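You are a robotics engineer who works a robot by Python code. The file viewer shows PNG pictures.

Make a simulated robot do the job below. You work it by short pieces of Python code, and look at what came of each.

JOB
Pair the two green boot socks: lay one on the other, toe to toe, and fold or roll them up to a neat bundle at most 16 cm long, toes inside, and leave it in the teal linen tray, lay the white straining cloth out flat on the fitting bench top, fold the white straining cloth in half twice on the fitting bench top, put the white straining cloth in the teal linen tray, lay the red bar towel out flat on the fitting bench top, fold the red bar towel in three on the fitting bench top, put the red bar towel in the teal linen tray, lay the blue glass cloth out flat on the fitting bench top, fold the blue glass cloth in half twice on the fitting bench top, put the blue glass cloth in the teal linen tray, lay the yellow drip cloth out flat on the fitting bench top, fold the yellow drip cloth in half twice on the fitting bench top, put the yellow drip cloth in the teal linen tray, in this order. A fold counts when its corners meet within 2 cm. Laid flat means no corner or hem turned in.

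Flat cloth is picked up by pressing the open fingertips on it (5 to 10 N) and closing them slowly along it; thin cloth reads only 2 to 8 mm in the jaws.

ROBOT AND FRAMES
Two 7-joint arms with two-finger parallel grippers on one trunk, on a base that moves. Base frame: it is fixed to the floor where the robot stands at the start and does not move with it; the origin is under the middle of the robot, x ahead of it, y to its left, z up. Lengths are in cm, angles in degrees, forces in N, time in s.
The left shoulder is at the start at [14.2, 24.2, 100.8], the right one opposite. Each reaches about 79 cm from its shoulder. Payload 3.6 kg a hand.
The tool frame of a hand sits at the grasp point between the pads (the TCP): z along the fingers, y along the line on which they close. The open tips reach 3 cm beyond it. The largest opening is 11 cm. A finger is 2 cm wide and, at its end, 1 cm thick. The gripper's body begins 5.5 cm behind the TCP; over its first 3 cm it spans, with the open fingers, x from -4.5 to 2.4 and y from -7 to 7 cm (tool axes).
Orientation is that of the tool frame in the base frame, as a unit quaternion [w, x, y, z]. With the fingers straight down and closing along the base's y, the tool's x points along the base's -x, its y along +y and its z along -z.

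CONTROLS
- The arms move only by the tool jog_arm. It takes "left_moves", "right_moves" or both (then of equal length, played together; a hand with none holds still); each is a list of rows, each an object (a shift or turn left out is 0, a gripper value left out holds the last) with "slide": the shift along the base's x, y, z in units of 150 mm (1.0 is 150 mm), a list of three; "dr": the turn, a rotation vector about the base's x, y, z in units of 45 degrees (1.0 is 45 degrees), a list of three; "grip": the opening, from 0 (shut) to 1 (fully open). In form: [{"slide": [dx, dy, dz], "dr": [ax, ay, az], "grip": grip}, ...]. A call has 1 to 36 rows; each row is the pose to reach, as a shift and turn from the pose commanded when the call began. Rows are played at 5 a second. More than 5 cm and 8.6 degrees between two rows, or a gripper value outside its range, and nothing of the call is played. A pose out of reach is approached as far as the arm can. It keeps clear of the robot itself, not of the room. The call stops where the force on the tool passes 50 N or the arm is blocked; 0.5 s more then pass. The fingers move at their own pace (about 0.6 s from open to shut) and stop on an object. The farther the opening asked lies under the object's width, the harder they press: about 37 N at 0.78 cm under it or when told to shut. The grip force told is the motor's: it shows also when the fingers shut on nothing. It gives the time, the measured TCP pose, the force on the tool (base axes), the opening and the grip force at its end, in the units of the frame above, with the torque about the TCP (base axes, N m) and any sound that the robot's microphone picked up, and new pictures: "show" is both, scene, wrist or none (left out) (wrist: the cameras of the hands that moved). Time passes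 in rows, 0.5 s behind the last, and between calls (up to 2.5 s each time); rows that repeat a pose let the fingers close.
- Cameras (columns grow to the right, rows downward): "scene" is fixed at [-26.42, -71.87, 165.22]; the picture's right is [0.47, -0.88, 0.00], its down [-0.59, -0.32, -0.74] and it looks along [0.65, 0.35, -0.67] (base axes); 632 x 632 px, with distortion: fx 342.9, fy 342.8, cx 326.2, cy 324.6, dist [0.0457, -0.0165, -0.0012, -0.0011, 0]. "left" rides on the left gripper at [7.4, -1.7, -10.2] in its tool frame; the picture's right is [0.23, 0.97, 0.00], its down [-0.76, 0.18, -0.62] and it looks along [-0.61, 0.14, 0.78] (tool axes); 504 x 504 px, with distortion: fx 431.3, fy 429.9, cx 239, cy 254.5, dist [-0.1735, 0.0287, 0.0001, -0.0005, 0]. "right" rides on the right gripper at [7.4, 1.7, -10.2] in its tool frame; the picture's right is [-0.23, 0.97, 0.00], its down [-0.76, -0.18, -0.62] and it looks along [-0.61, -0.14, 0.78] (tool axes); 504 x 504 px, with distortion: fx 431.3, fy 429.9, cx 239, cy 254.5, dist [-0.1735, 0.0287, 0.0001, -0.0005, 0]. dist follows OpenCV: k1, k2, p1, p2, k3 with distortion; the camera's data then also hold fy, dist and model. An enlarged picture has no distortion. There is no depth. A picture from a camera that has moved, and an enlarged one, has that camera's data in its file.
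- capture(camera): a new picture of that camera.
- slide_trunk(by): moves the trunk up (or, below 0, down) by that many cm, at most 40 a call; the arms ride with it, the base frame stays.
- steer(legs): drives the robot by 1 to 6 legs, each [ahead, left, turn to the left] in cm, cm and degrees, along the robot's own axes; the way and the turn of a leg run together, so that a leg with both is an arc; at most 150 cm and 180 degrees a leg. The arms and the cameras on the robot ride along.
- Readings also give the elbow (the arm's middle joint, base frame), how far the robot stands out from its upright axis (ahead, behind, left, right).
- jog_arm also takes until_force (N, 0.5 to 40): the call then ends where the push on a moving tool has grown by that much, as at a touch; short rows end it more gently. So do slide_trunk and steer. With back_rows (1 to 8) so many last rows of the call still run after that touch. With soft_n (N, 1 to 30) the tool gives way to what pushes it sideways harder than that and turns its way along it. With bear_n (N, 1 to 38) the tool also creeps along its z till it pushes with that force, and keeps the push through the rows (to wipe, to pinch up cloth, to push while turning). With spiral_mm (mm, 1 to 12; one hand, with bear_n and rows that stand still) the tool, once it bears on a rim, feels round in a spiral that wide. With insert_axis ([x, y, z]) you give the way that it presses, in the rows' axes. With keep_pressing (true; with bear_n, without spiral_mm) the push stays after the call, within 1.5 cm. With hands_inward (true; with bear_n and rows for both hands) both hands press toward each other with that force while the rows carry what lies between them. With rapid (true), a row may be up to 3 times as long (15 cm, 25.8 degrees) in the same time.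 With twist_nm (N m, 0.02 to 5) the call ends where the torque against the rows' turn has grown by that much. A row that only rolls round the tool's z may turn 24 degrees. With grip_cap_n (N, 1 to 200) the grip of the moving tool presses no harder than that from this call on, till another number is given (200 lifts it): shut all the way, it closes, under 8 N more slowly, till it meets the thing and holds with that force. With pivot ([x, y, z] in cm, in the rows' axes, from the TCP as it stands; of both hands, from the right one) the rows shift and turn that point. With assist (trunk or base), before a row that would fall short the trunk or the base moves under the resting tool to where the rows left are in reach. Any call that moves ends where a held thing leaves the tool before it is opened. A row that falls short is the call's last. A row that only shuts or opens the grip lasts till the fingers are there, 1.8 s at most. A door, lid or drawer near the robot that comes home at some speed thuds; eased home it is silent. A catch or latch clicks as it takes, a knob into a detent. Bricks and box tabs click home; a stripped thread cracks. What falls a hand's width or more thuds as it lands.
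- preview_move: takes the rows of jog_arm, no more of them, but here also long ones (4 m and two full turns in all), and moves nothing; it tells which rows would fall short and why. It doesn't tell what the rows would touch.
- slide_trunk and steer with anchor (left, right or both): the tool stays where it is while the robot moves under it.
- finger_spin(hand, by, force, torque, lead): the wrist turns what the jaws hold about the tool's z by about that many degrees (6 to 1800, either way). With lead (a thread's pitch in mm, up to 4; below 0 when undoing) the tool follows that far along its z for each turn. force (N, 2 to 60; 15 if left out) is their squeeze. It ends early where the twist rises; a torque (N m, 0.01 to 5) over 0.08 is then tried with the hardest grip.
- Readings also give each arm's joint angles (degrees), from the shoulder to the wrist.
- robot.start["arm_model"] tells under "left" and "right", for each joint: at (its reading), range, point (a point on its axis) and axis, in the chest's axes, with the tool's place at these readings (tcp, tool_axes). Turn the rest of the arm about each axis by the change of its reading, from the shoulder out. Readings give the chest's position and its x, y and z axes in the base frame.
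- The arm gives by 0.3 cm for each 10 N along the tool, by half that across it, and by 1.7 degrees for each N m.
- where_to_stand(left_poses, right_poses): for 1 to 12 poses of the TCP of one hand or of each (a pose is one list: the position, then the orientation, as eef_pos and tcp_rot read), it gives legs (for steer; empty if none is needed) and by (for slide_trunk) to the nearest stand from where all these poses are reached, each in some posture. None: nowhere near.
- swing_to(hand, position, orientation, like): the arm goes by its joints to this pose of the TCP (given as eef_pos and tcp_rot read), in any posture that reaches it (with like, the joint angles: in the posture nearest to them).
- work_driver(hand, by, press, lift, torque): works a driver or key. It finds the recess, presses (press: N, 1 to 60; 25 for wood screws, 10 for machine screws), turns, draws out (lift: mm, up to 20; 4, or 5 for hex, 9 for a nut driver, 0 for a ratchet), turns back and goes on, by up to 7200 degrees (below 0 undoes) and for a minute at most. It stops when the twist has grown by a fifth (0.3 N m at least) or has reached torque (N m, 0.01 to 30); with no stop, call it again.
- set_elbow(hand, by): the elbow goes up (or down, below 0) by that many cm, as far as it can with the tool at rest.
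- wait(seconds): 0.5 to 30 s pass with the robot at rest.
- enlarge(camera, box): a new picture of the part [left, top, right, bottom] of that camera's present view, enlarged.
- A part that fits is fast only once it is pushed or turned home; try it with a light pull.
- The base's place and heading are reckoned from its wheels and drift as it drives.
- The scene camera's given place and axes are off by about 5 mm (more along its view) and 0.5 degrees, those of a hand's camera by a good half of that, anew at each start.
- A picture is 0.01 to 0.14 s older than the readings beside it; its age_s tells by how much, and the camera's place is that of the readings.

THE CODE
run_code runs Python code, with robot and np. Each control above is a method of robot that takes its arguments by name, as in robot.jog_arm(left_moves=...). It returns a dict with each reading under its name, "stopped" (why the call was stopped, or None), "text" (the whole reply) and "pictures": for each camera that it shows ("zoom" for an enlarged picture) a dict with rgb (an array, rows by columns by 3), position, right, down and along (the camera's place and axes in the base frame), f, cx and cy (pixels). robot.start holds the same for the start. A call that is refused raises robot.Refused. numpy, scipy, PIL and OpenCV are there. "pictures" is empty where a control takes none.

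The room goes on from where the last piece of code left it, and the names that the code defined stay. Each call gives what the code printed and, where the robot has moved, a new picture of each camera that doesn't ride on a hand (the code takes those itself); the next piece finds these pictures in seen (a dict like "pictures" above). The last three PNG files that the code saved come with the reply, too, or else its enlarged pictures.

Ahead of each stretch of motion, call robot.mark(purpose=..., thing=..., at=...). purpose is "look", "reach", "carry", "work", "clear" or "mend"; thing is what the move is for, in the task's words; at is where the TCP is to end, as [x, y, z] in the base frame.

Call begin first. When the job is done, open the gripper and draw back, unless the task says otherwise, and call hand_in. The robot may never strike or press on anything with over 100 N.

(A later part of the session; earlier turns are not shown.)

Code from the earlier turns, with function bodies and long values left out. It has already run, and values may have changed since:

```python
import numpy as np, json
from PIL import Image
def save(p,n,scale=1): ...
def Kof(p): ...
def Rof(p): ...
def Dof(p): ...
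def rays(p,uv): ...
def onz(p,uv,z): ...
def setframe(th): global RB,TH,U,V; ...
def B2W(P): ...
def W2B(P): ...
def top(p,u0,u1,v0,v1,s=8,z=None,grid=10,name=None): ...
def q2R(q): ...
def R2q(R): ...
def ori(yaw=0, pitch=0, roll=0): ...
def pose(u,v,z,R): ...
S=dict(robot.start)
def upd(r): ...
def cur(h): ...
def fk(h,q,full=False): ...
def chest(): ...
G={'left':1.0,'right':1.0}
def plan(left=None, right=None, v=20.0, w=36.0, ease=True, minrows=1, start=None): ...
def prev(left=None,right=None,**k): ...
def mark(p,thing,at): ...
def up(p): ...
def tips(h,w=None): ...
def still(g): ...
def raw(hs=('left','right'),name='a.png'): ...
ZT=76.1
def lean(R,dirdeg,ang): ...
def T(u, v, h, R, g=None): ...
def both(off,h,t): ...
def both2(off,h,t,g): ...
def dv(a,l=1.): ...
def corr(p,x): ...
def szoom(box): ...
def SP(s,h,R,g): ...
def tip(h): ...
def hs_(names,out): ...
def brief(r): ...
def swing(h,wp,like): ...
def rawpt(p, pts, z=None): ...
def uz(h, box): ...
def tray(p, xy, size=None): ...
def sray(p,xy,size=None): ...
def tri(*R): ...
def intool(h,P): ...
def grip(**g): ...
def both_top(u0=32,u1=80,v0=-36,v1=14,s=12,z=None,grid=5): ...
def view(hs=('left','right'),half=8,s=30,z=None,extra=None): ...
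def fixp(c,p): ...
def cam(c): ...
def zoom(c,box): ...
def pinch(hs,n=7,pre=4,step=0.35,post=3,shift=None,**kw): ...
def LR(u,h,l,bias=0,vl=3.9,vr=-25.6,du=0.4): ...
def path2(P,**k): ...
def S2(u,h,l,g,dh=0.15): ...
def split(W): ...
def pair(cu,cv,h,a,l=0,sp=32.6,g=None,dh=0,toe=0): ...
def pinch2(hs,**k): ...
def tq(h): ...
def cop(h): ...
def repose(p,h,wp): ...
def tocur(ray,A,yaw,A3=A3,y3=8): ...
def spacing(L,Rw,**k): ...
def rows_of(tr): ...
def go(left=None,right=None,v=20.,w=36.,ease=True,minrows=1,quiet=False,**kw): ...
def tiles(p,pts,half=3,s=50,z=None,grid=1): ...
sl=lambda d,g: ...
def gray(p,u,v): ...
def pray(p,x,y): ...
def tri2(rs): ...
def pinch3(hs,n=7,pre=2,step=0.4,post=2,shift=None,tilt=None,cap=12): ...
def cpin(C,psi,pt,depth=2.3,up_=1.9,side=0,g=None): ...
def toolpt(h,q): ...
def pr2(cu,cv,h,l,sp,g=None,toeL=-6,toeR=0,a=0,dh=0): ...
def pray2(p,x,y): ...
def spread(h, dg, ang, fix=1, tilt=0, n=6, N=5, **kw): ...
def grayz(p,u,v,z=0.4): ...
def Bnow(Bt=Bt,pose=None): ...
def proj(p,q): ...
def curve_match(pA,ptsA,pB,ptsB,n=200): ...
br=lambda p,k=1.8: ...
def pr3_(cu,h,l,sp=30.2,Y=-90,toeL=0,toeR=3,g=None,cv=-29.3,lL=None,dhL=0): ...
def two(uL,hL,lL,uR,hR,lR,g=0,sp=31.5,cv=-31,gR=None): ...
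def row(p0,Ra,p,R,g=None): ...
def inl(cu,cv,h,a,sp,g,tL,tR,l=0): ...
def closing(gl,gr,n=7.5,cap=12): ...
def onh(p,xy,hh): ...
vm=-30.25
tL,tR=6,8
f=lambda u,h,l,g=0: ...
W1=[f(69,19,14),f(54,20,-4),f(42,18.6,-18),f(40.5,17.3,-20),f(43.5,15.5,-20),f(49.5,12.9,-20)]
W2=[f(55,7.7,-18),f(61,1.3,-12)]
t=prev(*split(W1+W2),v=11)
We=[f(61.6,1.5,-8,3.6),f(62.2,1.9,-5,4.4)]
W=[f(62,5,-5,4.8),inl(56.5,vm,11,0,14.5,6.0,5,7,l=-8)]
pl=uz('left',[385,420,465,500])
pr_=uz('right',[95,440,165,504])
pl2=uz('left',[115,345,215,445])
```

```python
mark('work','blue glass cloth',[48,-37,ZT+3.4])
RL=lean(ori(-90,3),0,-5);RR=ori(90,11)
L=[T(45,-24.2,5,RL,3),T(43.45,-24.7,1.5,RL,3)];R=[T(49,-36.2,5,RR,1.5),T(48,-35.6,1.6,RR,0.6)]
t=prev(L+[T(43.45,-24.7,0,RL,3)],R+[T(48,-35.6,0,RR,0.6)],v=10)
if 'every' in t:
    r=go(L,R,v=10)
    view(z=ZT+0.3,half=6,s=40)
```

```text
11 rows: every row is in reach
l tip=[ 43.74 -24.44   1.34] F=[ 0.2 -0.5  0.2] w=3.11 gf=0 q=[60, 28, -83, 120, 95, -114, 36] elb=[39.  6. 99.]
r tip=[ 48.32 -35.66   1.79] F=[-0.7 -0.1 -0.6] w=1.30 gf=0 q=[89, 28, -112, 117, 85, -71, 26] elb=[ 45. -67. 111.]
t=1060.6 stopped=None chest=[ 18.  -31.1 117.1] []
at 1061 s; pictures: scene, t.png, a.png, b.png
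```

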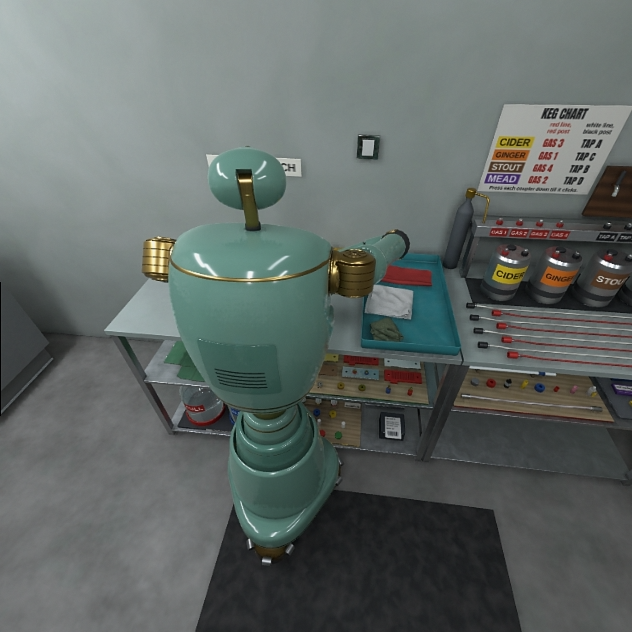

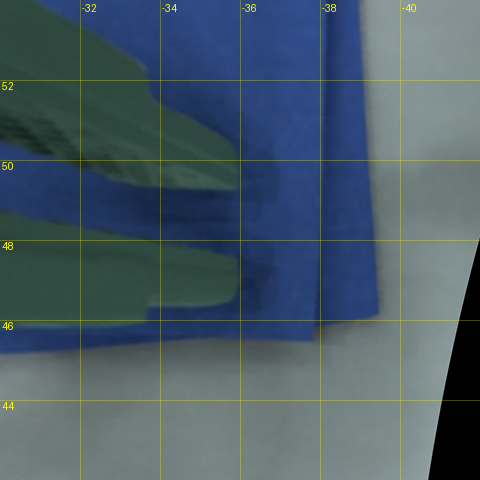

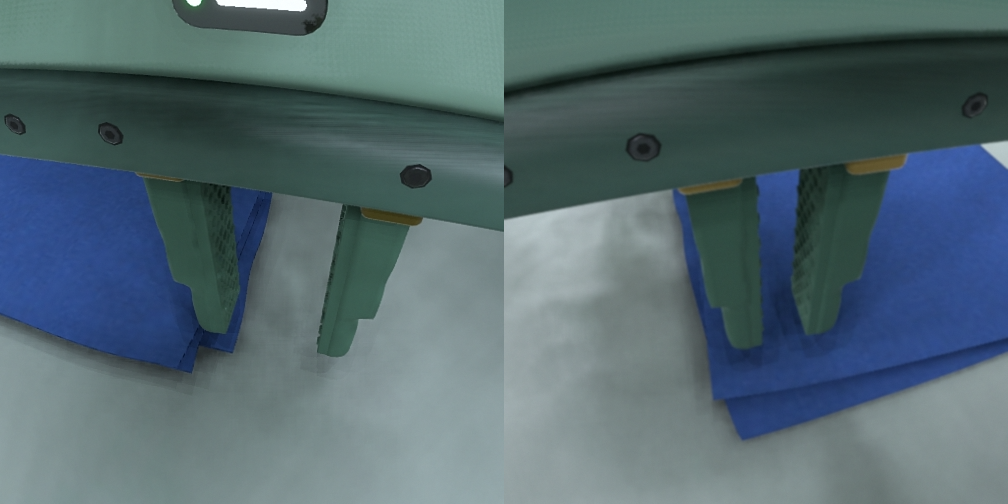

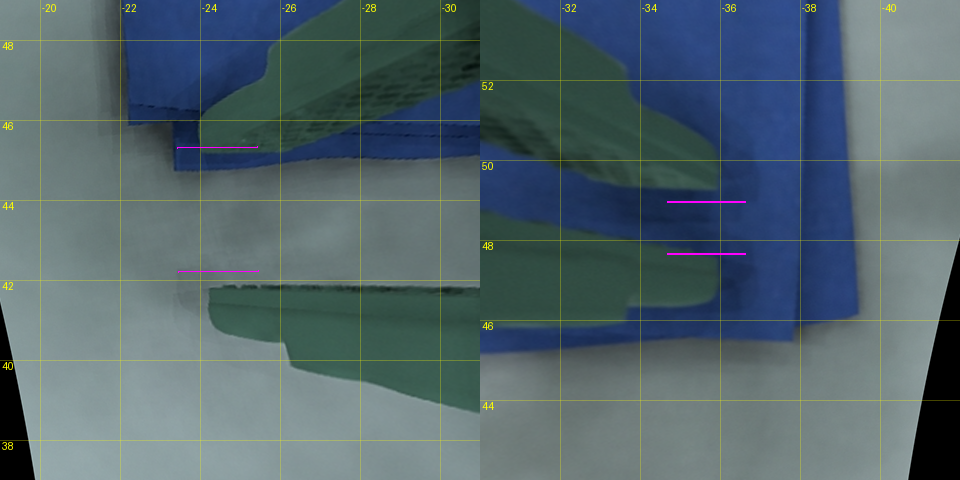

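```python
r=go([T(43.1,-24.6,0.6,RL,3),T(43.1,-24.6,-0.3,RL,3)],None,v=4,until_force=3,quiet=True)
r=upd(robot.jog_arm(left_moves=[still(G['left'])]*4,bear_n=8,keep_pressing=True));brief(r);print(cop('left'))
pl=uz('left',[150,270,290,410]);Image.fromarray(br(pl,1.8)).save('a.png')
```

```text
l tip=[ 43.03 -24.65   0.57] F=[-0.2 -0.   0.9] w=3.08 gf=0 q=[59, 28, -84, 120, 93, -113, 36] elb=[38.  5. 98.]
r tip=[ 48.32 -35.6    1.78] F=[ 0.7  1.1 -0.7] w=0.60 gf=0 q=[89, 28, -111, 117, 86, -70, 25] elb=[ 45. -67. 111.]
t=1062.2 stopped=stopped in row 4 (left hand): the force on the tool changed by as much as was asked; the commanded pose now lies on the row's line, as far along as the tool got chest=[ 18.  -31.1 117.1] ["stopped in row 4 (left hand): the force on the tool changed by as much as was asked; the commanded pose now lies on the row's line, as far along as the tool got"]
l tip=[ 43.11 -24.87   0.28] F=[ 0.3 -1.   9.4] w=3.07 gf=0 q=[59, 28, -84, 120, 92, -113, 35] elb=[38.  5. 98.]
r tip=[ 48.33 -35.61   1.76] F=[-0.2  0.2  0.4] w=0.60 gf=0 q=[89, 28, -111, 117, 86, -70, 25] elb=[ 45. -67. 111.]
t=1063.1 stopped=None chest=[ 18.1 -31.2 117.2] ['left_mean force: [0.02, 0.14, 6.37]', 'left_still pressing with: 8', 'right_mean force: [0.0, 0.15, 0.12]']
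(2.46, 9.3)
at 1063 s; pictures: scene, a.png
```

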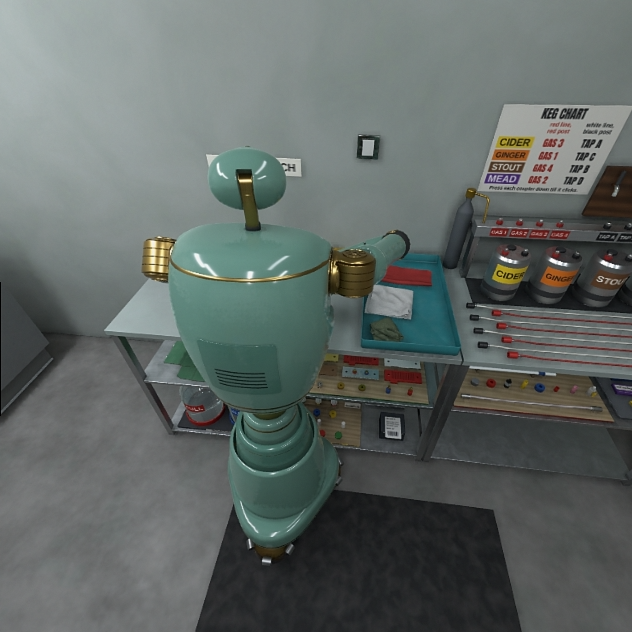

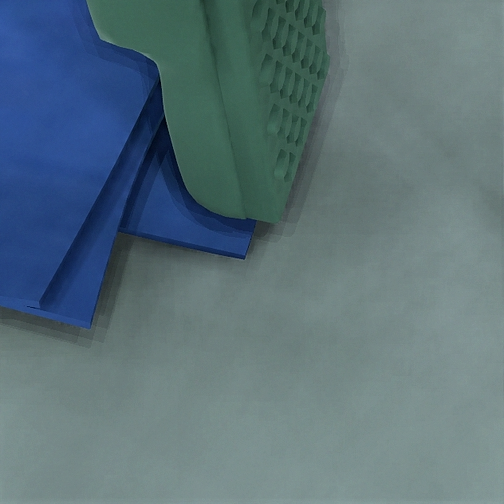

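```python
r=go(None,[T(48,-35.5,1.0,RR,0.6),T(48,-35.5,0,RR,0.6)],v=3,until_force=1.8,quiet=True)
N=5
r=upd(robot.jog_arm(right_moves=[still(G['right'])]+[sl([0.3*k/N,-1.45*k/N,0],G['right']) for k in range(1,N+1)],bear_n=2.5));brief(r)
pl=uz('left',[150,270,290,410]);pr_=uz('right',[170,300,330,460]);Image.fromarray(np.hstack([br(pl,1.8),br(pr_,1.6)])).save('a.png')
top(pl,43,49,-26,-20,s=60,grid=1,name='/tmp/t1.png',z=ZT+.4);top(pr_,44,50,-42,-36,s=60,grid=1,name='/tmp/t2.png',z=ZT+.4);hs_(['/tmp/t1.png','/tmp/t2.png'],'b.png')
```

```text
l tip=[ 43.12 -24.88   0.28] F=[-0.3 -0.7  7.7] w=3.07 gf=0 q=[59, 28, -84, 120, 92, -113, 35] elb=[38.  5. 98.]
r tip=[ 48.11 -35.68   0.72] F=[-0.3 -0.6  0.2] w=0.59 gf=0 q=[88, 27, -112, 116, 84, -71, 26] elb=[ 45. -67. 110.]
t=1064.7 stopped=stopped in row 5 (right hand): the force on the tool changed by as much as was asked; the commanded pose now lies on the row's line, as far along as the tool got chest=[ 18.1 -31.2 117.2] ['left_still pressing with: 8', "stopped in row 5 (right hand): the force on the tool changed by as much as was asked; the commanded pose now lies on the row's line, as far along as the tool got"]
l tip=[ 43.11 -24.9    0.28] F=[ 0.6 -0.2  9.3] w=3.07 gf=0 q=[59, 28, -84, 120, 92, -113, 35] elb=[38.  5. 98.]
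r tip=[ 48.28 -37.04   0.56] F=[0.  0.  1.9] w=0.60 gf=0 q=[88, 29, -112, 116, 84, -70, 24] elb=[ 44. -68. 110.]
t=1066.2 stopped=None chest=[ 18.1 -31.2 117.2] ['left_still pressing with: 8']
at 1066 s; pictures: scene, t1.png, t2.png, b.png
```

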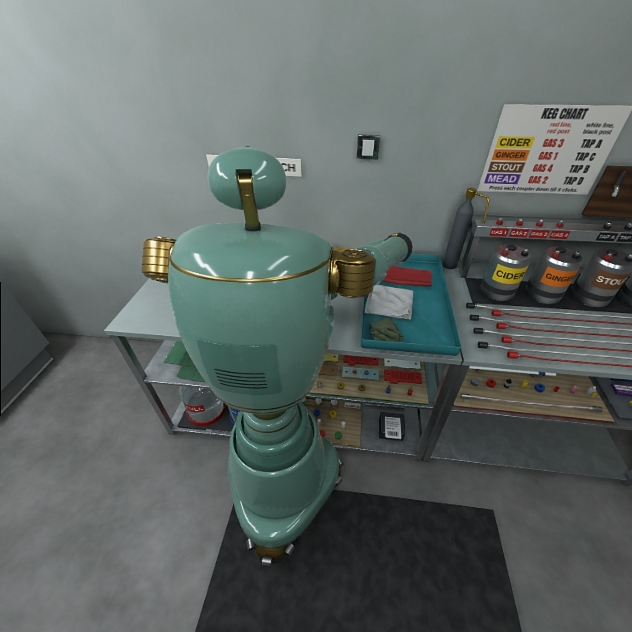

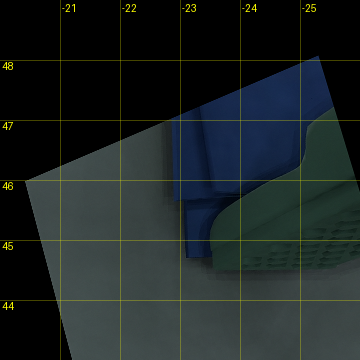

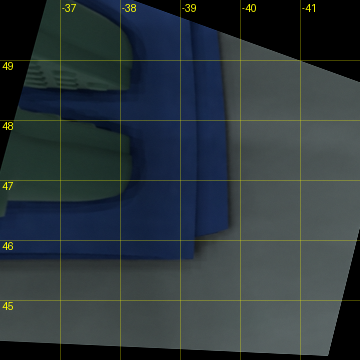

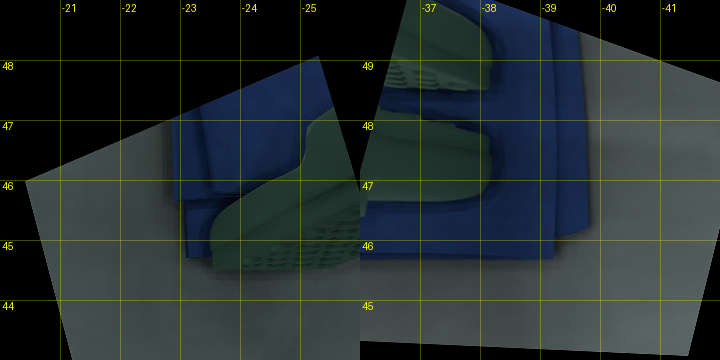

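```python
mark('reach','blue glass cloth',[60.5,-30.5,ZT+3.4])
L=[T(43.1,-24.9,3,RL,3.2),T(49,-23.8,9,lean(ori(-90,4),0,-6),6),inl(57,-30.6,10,2,14,7.5,5,7,l=-6)[0]]
R=[T(48.3,-37,3.3,RR,0.8),T(52,-37.3,9,lean(ori(90,9),0,-3),5),inl(57,-30.6,10,2,14,7.5,5,7,l=-6)[1]]
r=go(L,R,v=10)
ps=both_top(42,68,-42,-18,s=20,grid=2,z=ZT+0.5)
```

```text
l tip=[ 56.8  -23.48   9.67] F=[-0.1  0.1 -0.1] w=7.47 gf=0 q=[76, 26, -74, 100, 115, -117, 22] elb=[ 43.   4. 106.]
r tip=[ 57.2  -37.65   9.87] F=[1.1 0.1 0.1] w=7.51 gf=0 q=[100, 26, -106, 100, 118, -82, 5] elb=[ 46. -66. 116.]
t=1069.2 stopped=None chest=[ 18.1 -31.2 117.2] []
at 1069 s; pictures: scene, t2.png, a.png, b.png
```

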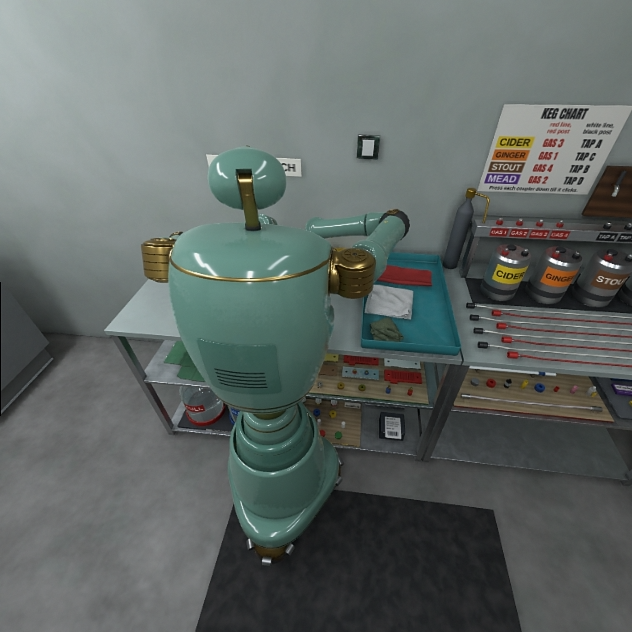

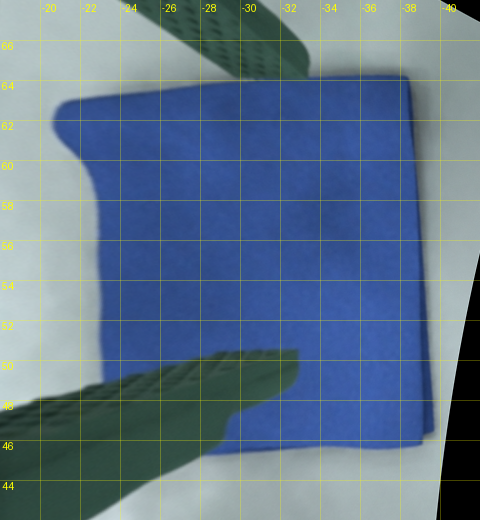

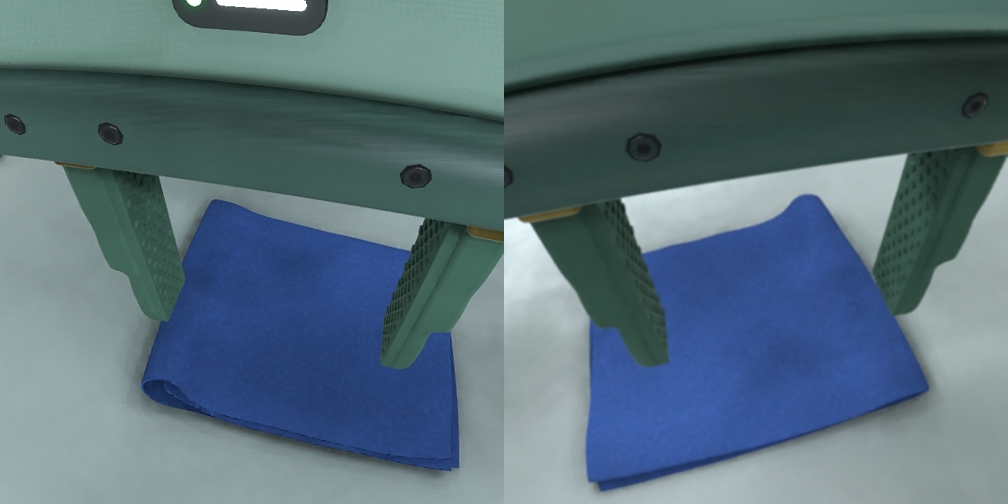

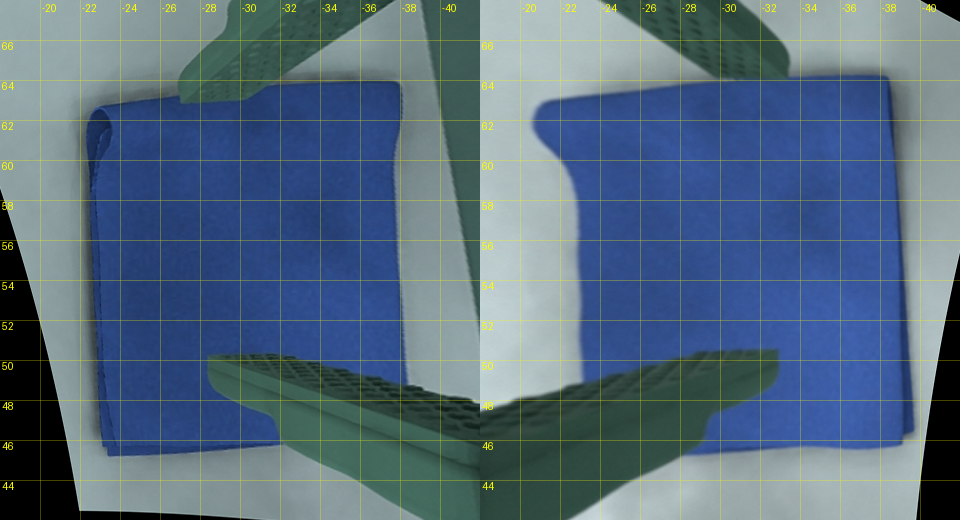

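```python
vm=-30.4;a3=5;sp3=11.6;g3=7.3;cu3=60.55
f3=lambda h,l=-2.5:inl(cu3,vm,h,a3,sp3,g3,tL,tR,l=l)
go(*split([f3(4),f3(1.6)]),v=9,quiet=True)
r=go(*split([f3(-0.1)]),v=4,until_force=3.5,quiet=True)
r=upd(robot.jog_arm(left_moves=[still(G['left'])]*4,right_moves=[still(G['right'])]*4,bear_n=5));brief(r)
print(cop('left'),cop('right'))
view(z=ZT+0.4)
```

```text
l tip=[ 60.17 -24.57   0.44] F=[0.2 0.1 0.3] w=7.80 gf=0 q=[64, 20, -71, 87, 94, -106, 9] elb=[ 41.   2. 100.]
r tip=[ 61.16 -36.08   0.32] F=[-0.6  0.4  0. ] w=7.89 gf=0 q=[87, 19, -105, 83, 106, -75, -8] elb=[ 46. -63. 110.]
t=1073.5 stopped=stopped in row 4 (right hand): the force on the tool changed by as much as was asked; the commanded pose now lies on the row's line, as far along as the tool got chest=[ 18.1 -31.2 117.2] ["stopped in row 4 (right hand): the force on the tool changed by as much as was asked; the commanded pose now lies on the row's line, as far along as the tool got"]
l tip=[ 60.03 -24.62   0.27] F=[-1.  -0.3  5.5] w=7.55 gf=0 q=[63, 20, -71, 87, 94, -106, 8] elb=[ 41.   1. 100.]
r tip=[ 61.37 -36.29   0.24] F=[-0.9  0.5  5.5] w=7.68 gf=0 q=[87, 19, -104, 82, 106, -75, -9] elb=[ 46. -63. 109.]
t=1075.5 stopped=None chest=[ 18.  -31.2 117.2] ['left_mean force: [-0.47, 0.3, 3.54]', 'right_mean force: [-2.6, -1.24, 5.31]']
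(-3.24, 5.4) (-4.36, 5.3)
at 1075 s; pictures: scene, t.png, a.png, b.png
```

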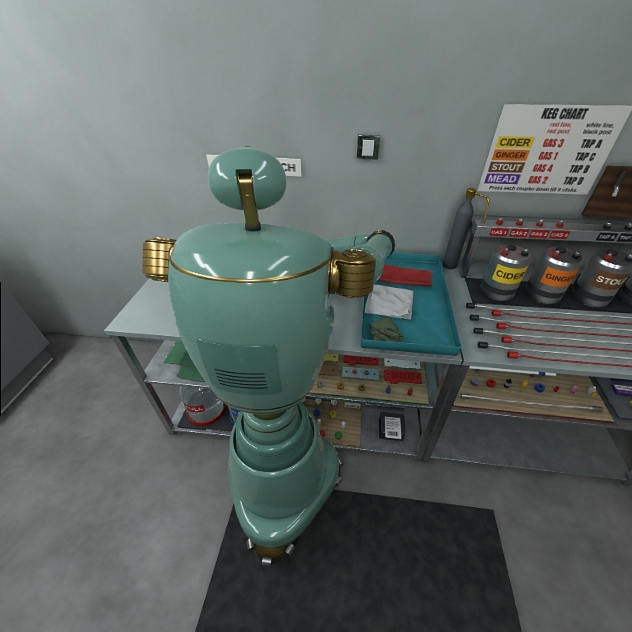

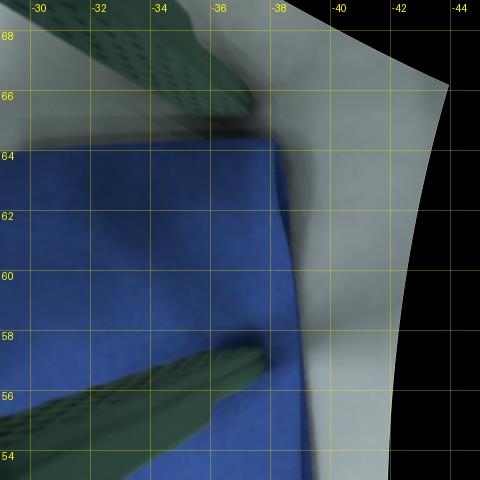

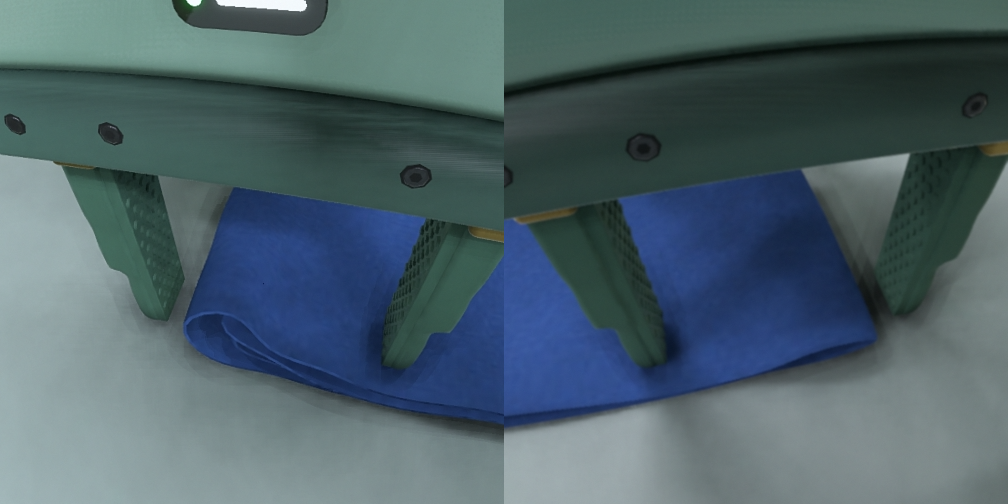

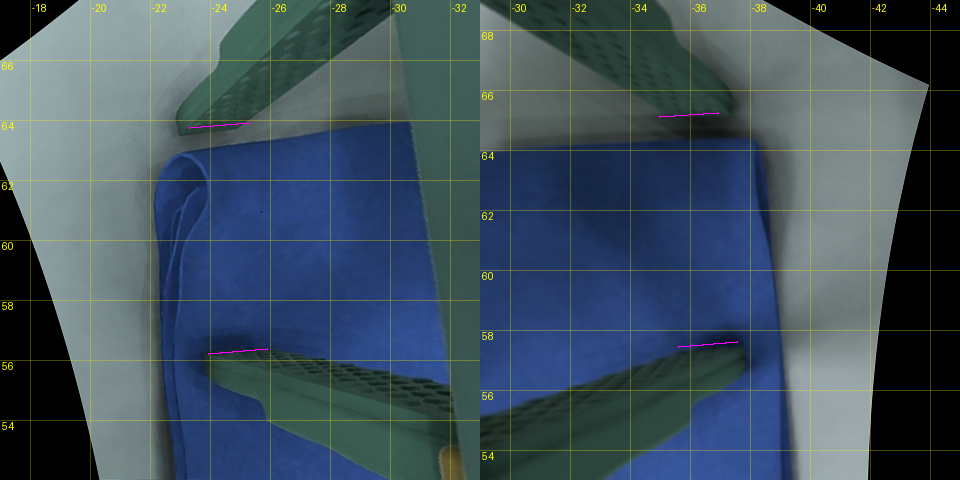

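```python
r=pinch3(['left','right'],n=5.5,pre=2,step=0.45,shift={h:dv(185,3.3) for h in('left','right')},tilt={'left':(0,-0.3),'right':(0,1.3)},cap=13)
pl=uz('left',[170,230,370,430]);pr_=uz('right',[190,220,390,420]);Image.fromarray(np.hstack([br(pl,1.6),br(pr_,1.6)])).save('a.png')
```

```text
l tip=[ 56.72 -24.8    0.39] F=[0.5 0.4 5.2] w=1.55 gf=10 q=[62, 23, -73, 95, 93, -107, 15] elb=[ 40.   3. 100.]
r tip=[ 57.91 -36.32   0.27] F=[1.  0.1 6. ] w=1.27 gf=9 q=[87, 22, -106, 93, 100, -74, -1] elb=[ 46. -64. 110.]
t=1080.8 stopped=None chest=[ 18.1 -31.2 117.2] ['left_mean force: [0.03, -0.32, 6.52]', 'right_mean force: [-0.36, 0.29, 5.83]']
at 1081 s; pictures: scene, a.png
```

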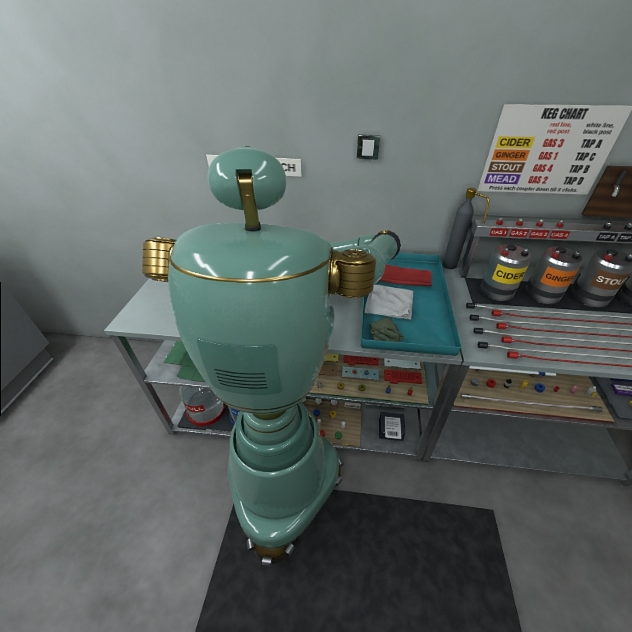

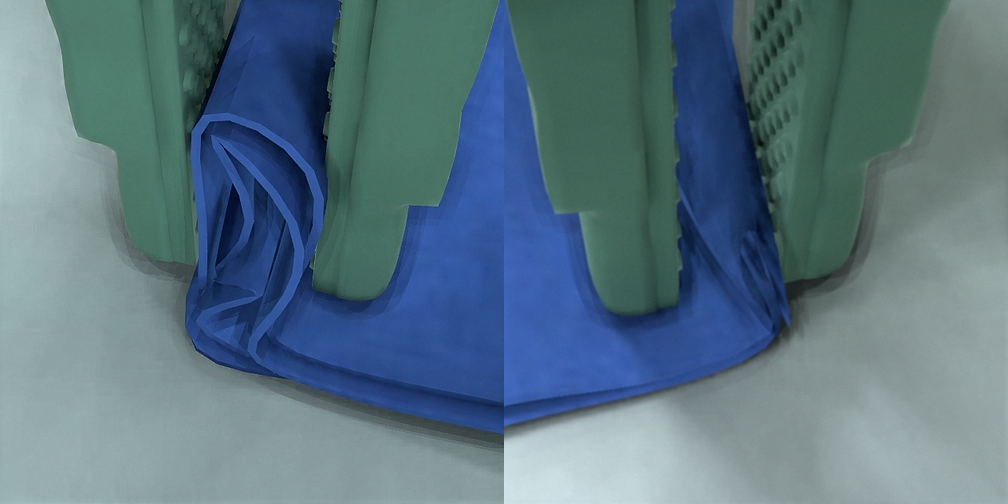

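```python
G['left']=G['right']=0
mark('carry','blue glass cloth',[68,-83.5,ZT+4])
sp3=11.55
W=[inl(57.2,-30.55,3,5.5,sp3,0,tL,tR,l=-2),inl(55,-30.6,11,4,sp3,0,tL,tR,l=-3),inl(53,-32,17,2,sp3,0,tL,tR,l=-5),inl(53,-36,21,0,sp3,0,tL,tR,l=-6)]
t=prev(*split(W),v=9)
if 'every' in t:
    r=go(*split(W),v=9)
    pl=uz('left',[170,250,424,504]);pr_=uz('right',[130,240,394,504]);Image.fromarray(np.hstack([br(pl,1.6),br(pr_,1.6)])).save('a.png')
```

```text
14 rows: every row is in reach
l tip=[ 53.25 -30.16  20.7 ] F=[ 0.7 -0.4 -0.6] w=1.48 gf=10 q=[92, 17, -76, 104, 132, -120, 38] elb=[ 46.  -1. 114.]
r tip=[ 52.99 -41.85  20.79] F=[ 0.7  1.5 -0.2] w=0.72 gf=14 q=[113, 38, -101, 117, 132, -91, 14] elb=[ 42. -72. 123.]
t=1084.0 stopped=None chest=[ 18.1 -31.2 117.3] []
at 1084 s; pictures: scene, a.png
```

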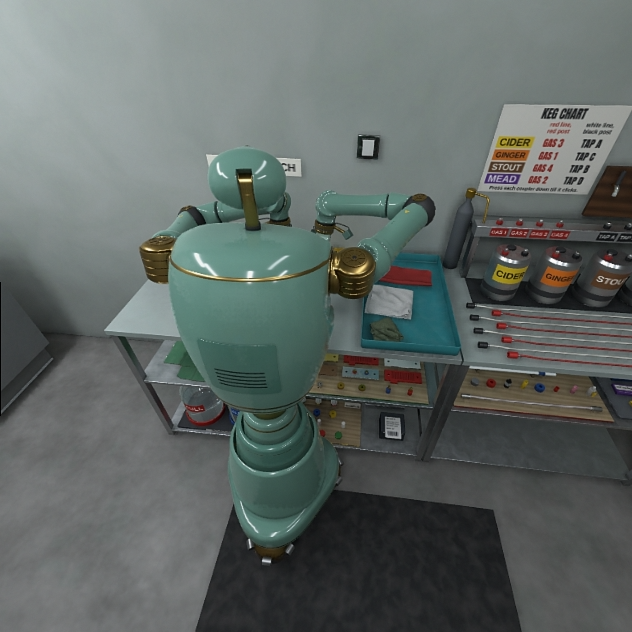

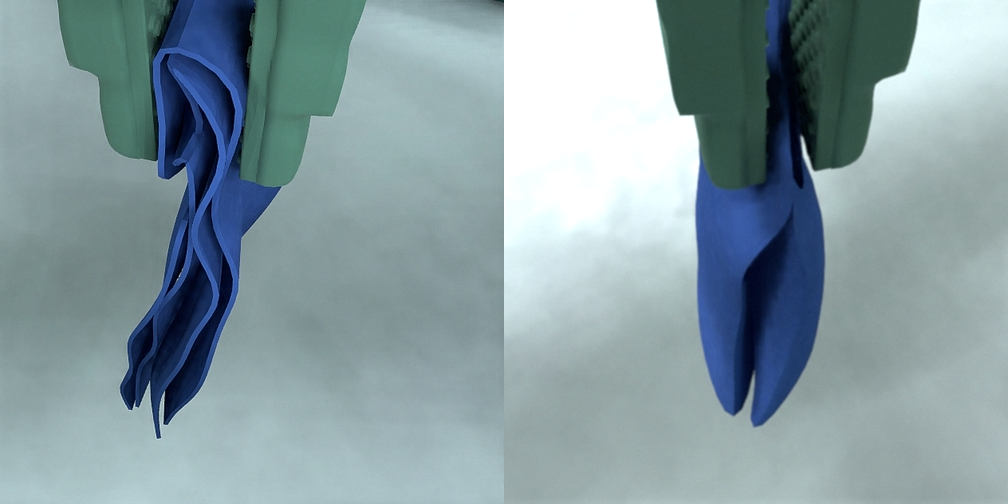

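```python
print(S['robot x, y, heading'])
r=upd(robot.steer(legs=[[-0.2,-47,0]]));brief(r);print(S['robot x, y, heading'])
ps=both_top(34,82,-100,-58,s=11,grid=2)
```

```text
[19.84, -25.76, 22.1]
l tip=[ 53.78 -75.22  20.75] F=[ 0.9 -1.7  0.6] w=1.48 gf=11 q=[92, 17, -76, 104, 132, -120, 38] elb=[ 47. -45. 114.]
r tip=[ 53.4  -86.83  20.75] F=[-0.2 -0.  -0.6] w=0.72 gf=14 q=[113, 38, -101, 117, 132, -91, 14] elb=[  43. -117.  123.]
t=1089.3 stopped=None chest=[ 18.5 -76.2 117.2] []
[37.25, -67.42, 22.5]
at 1090 s; pictures: scene, t2.png, a.png, b.png
```

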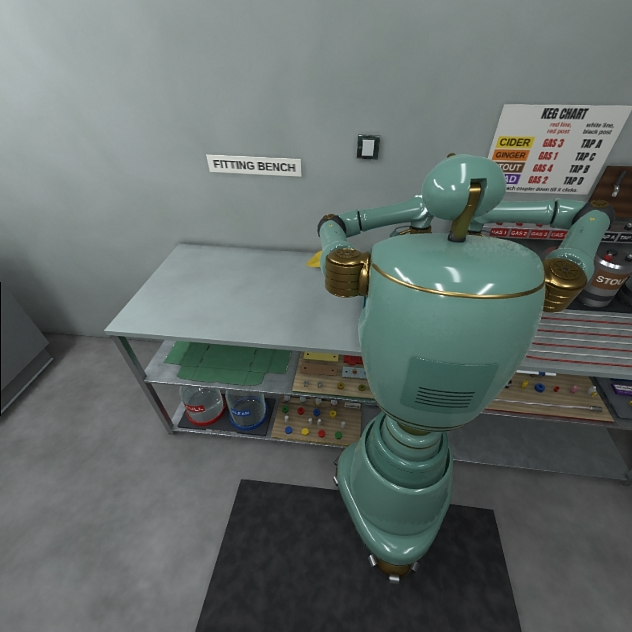

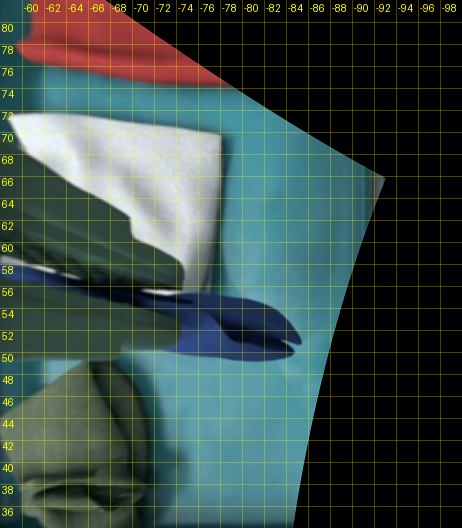

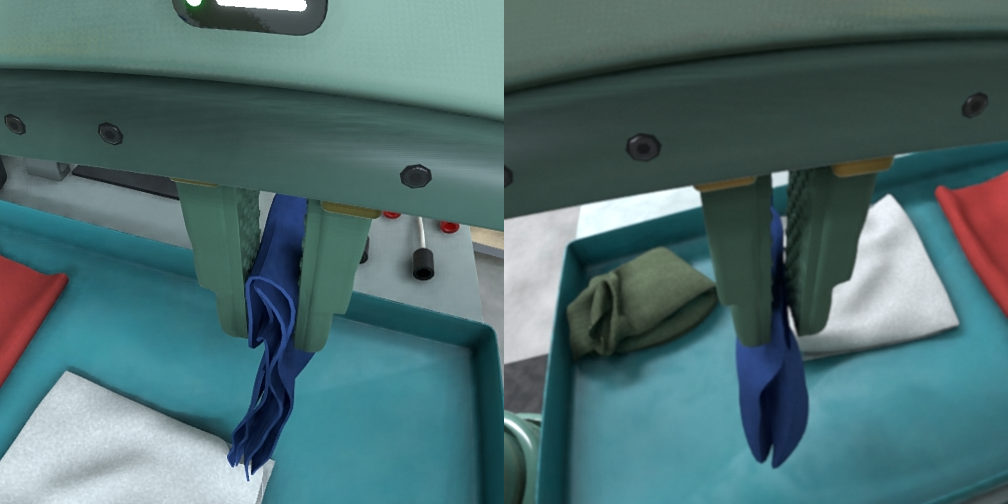

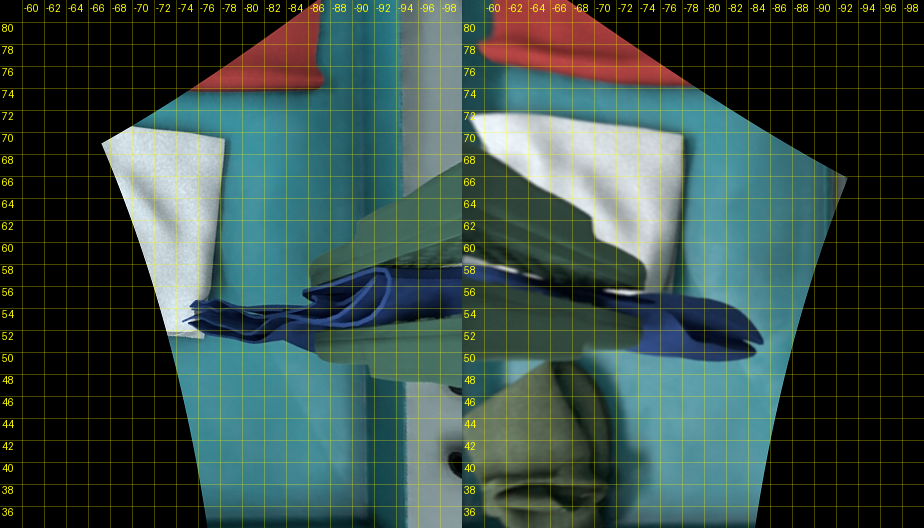

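```python
vm=-82.0
f=lambda u,h,l,g=0:inl(u,vm,h,-1,sp3,g,tL,tR-1,l=l)
W1=[f(50.5,17,-14),f(50.8,15.4,-15),f(53.2,13.9,-15),f(57.5,11.6,-14)]
W2=[f(62.3,7.2,-11),f(66.6,1.9,-5)]
W3=[f(67.6,2.0,-2,3.5),f(69.2,2.1,1,6.8)]
t=prev(*split(W1+W2+W3),v=9)
if 'every' in t:
    r=go(*split(W1),v=8)
    ps={h:cam(h) for h in('left','right')};Image.fromarray(np.hstack([br(ps[h],1.3) for h in ps])).save('a.png')
```

```text
18 rows: every row is in reach
l tip=[ 57.44 -76.15  11.51] F=[-0.6  0.3  0. ] w=1.49 gf=11 q=[79, 11, -75, 84, 124, -120, 21] elb=[ 46. -48. 107.]
r tip=[ 57.44 -87.62  11.57] F=[ 0.3 -0.  -0.9] w=0.71 gf=14 q=[100, 33, -103, 98, 130, -91, 1] elb=[  45. -115.  117.]
t=1093.3 stopped=None chest=[ 18.6 -76.2 117.2] []
at 1093 s; pictures: scene, a.png
```

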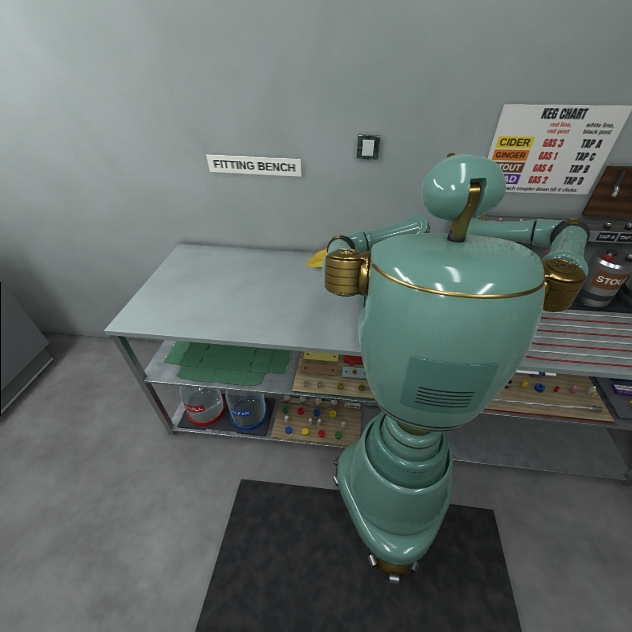

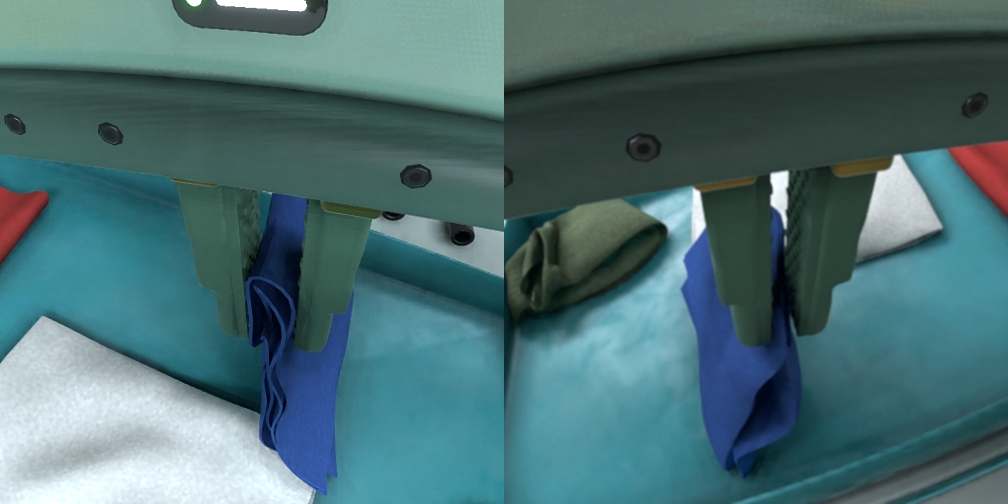

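```python
W2=[f(62.3,7.2,-11),f(66.6,2.0,-5)]
W2[1]=(T(*(tip('left')[:2]*0+np.array([66.7,vm+sp3/2])),2.4,lean(ori(-91,tL),0,-5),0),T(66.5,vm-sp3/2,1.6,lean(ori(89,tR-1),0,-5),0))
r=go(*split(W2),v=7,quiet=True)
mark('clear','blue glass cloth',[66,vm,ZT+14])
o2=lambda u,h,l,g:(T(u+.1,vm+sp3/2,h+.8,lean(ori(-91,tL),0,l),g),T(u-.1,vm-sp3/2,h,lean(ori(89,tR-1),0,l),g))
r=go(*split([o2(67.6,1.7,-2,3.5),o2(69.2,1.9,1,6.8)]),v=3,minrows=6)
view(z=ZT+1)
```

```text
l tip=[ 69.18 -76.23   2.78] F=[-0.6  0.2 -0.3] w=6.76 gf=0 q=[73, 2, -71, 56, 91, -100, -11] elb=[ 45. -54. 104.]
r tip=[ 69.01 -87.74   1.98] F=[0.3 0.1 0. ] w=6.77 gf=0 q=[88, 24, -102, 74, 108, -76, -17] elb=[  46. -110.  111.]
t=1098.3 stopped=None chest=[ 18.6 -76.2 117.2] []
at 1098 s; pictures: scene, t.png, a.png, b.png
```

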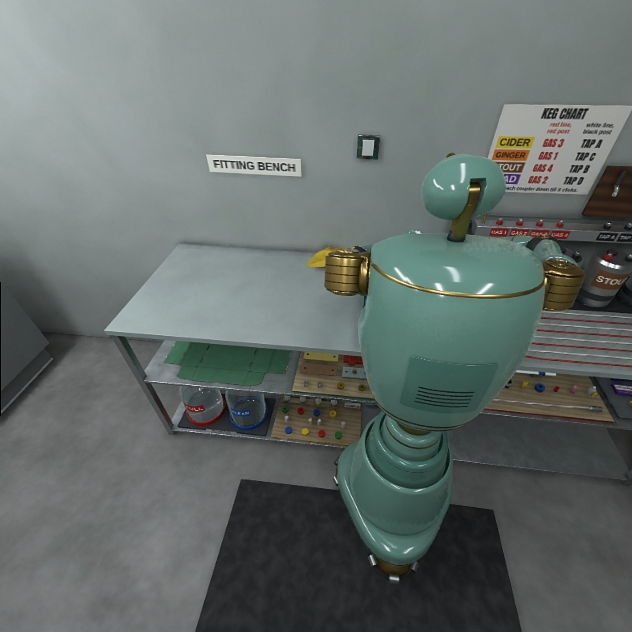

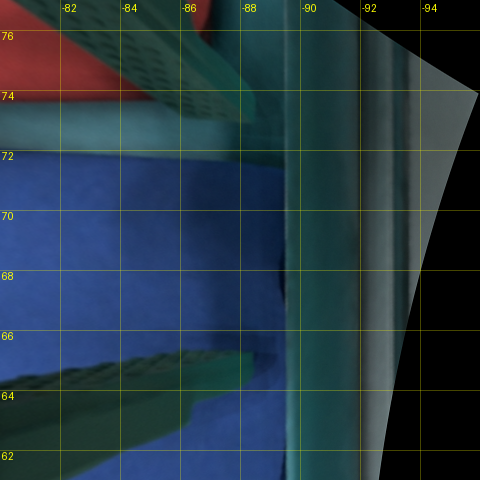

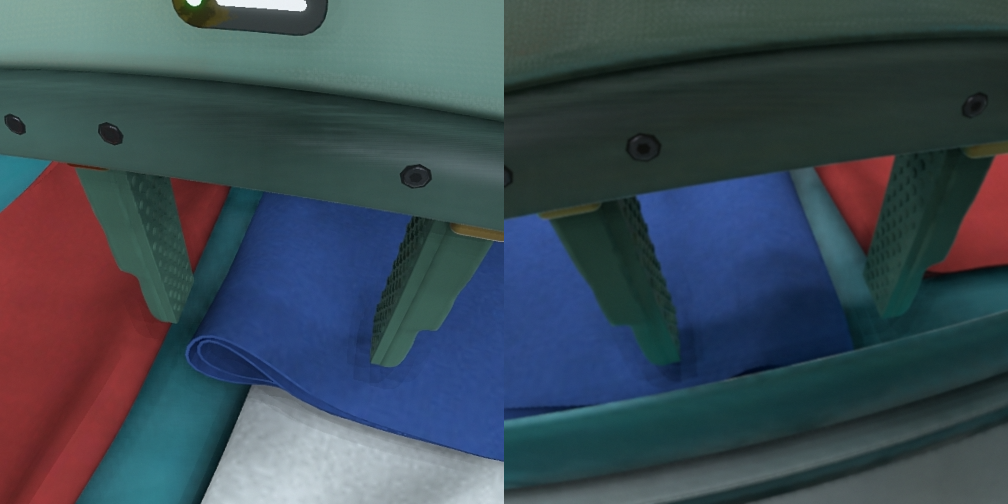

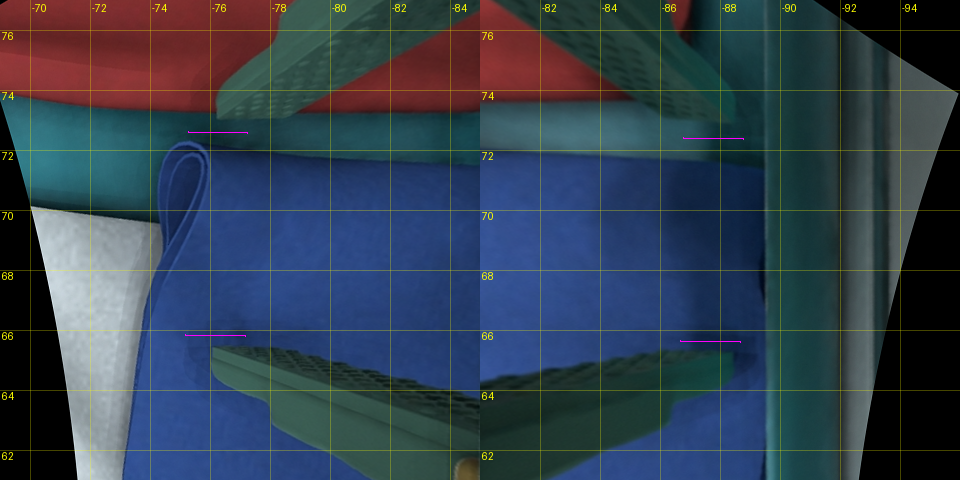

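```python
W=[(T(69,-76.2,7,lean(ori(-91,tL),0,0),6.8),T(68.8,-87.4,7,lean(ori(89,tR-1),0,0),6.8)),(T(59,-73.5,14,lean(ori(-90,4),0,-4),6.8),T(59,-87,15,lean(ori(90,4),0,-4),6.8))]
r=go(*split(W),v=11)
ps=both_top(46,78,-94,-62,s=15,grid=2,z=ZT+1)
```

```text
l tip=[ 59.09 -73.65  14.11] F=[-0.3  0.9  0.6] w=6.76 gf=0 q=[83, 17, -76, 94, 118, -119, 24] elb=[ 46. -45. 109.]
r tip=[ 58.99 -87.    14.93] F=[-0.1 -0.2  0.8] w=6.77 gf=0 q=[106, 33, -104, 104, 124, -90, 7] elb=[  45. -114.  120.]
t=1101.3 stopped=None chest=[ 18.5 -76.2 117.4] []
at 1101 s; pictures: scene, t2.png, a.png, b.png
```

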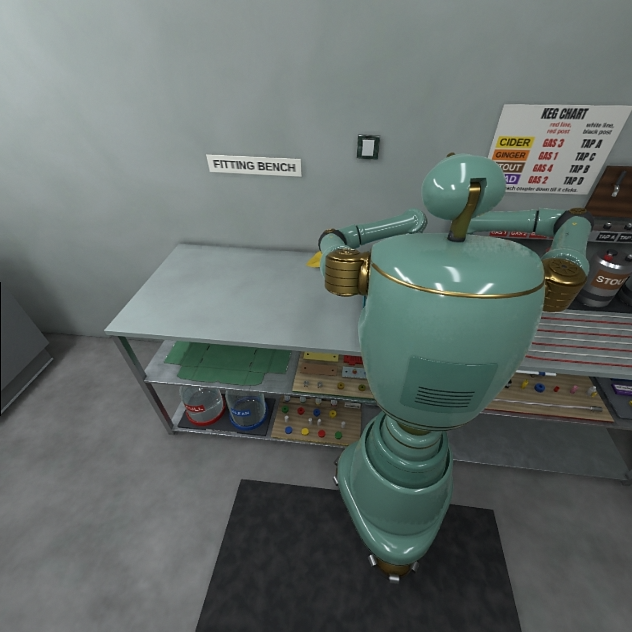

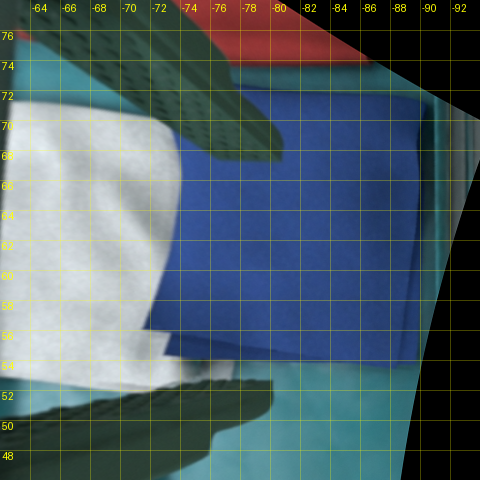

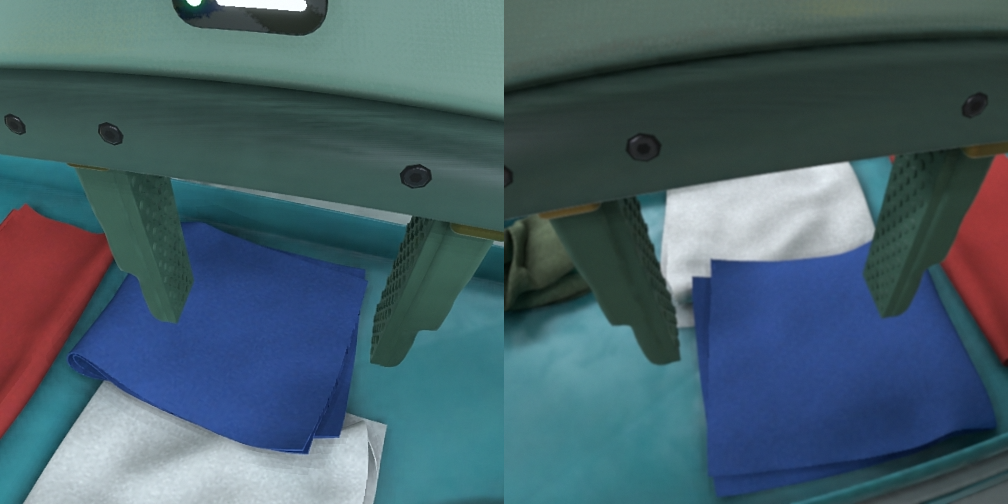

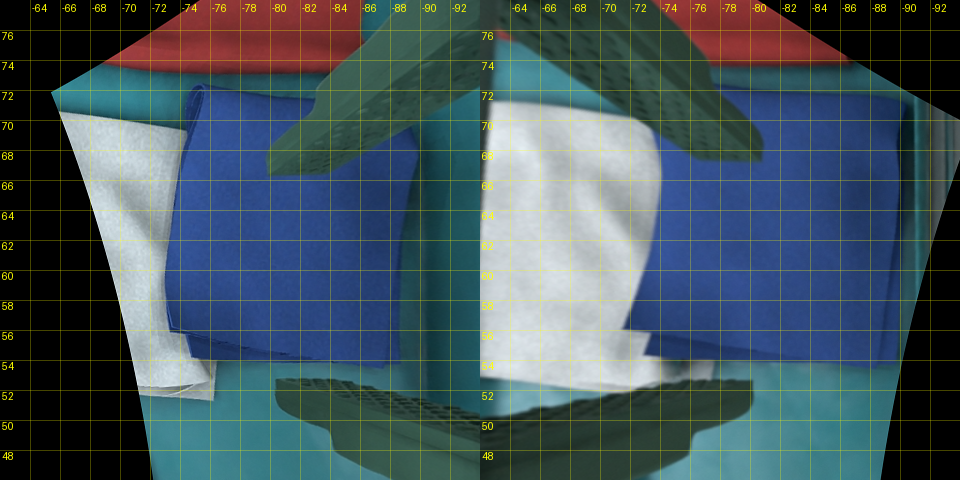

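```python
pl=uz('left',[285,385,395,495]);pr_=uz('right',[160,235,250,325]);pr3=uz('right',[180,430,254,504])
Image.fromarray(np.hstack([br(pl,1.5),br(pr_,1.3)])).save('a.png');Image.fromarray(br(pr3,1.8)).save('b.png')
```

```text
at 1101 s; pictures: a.png, b.png
```

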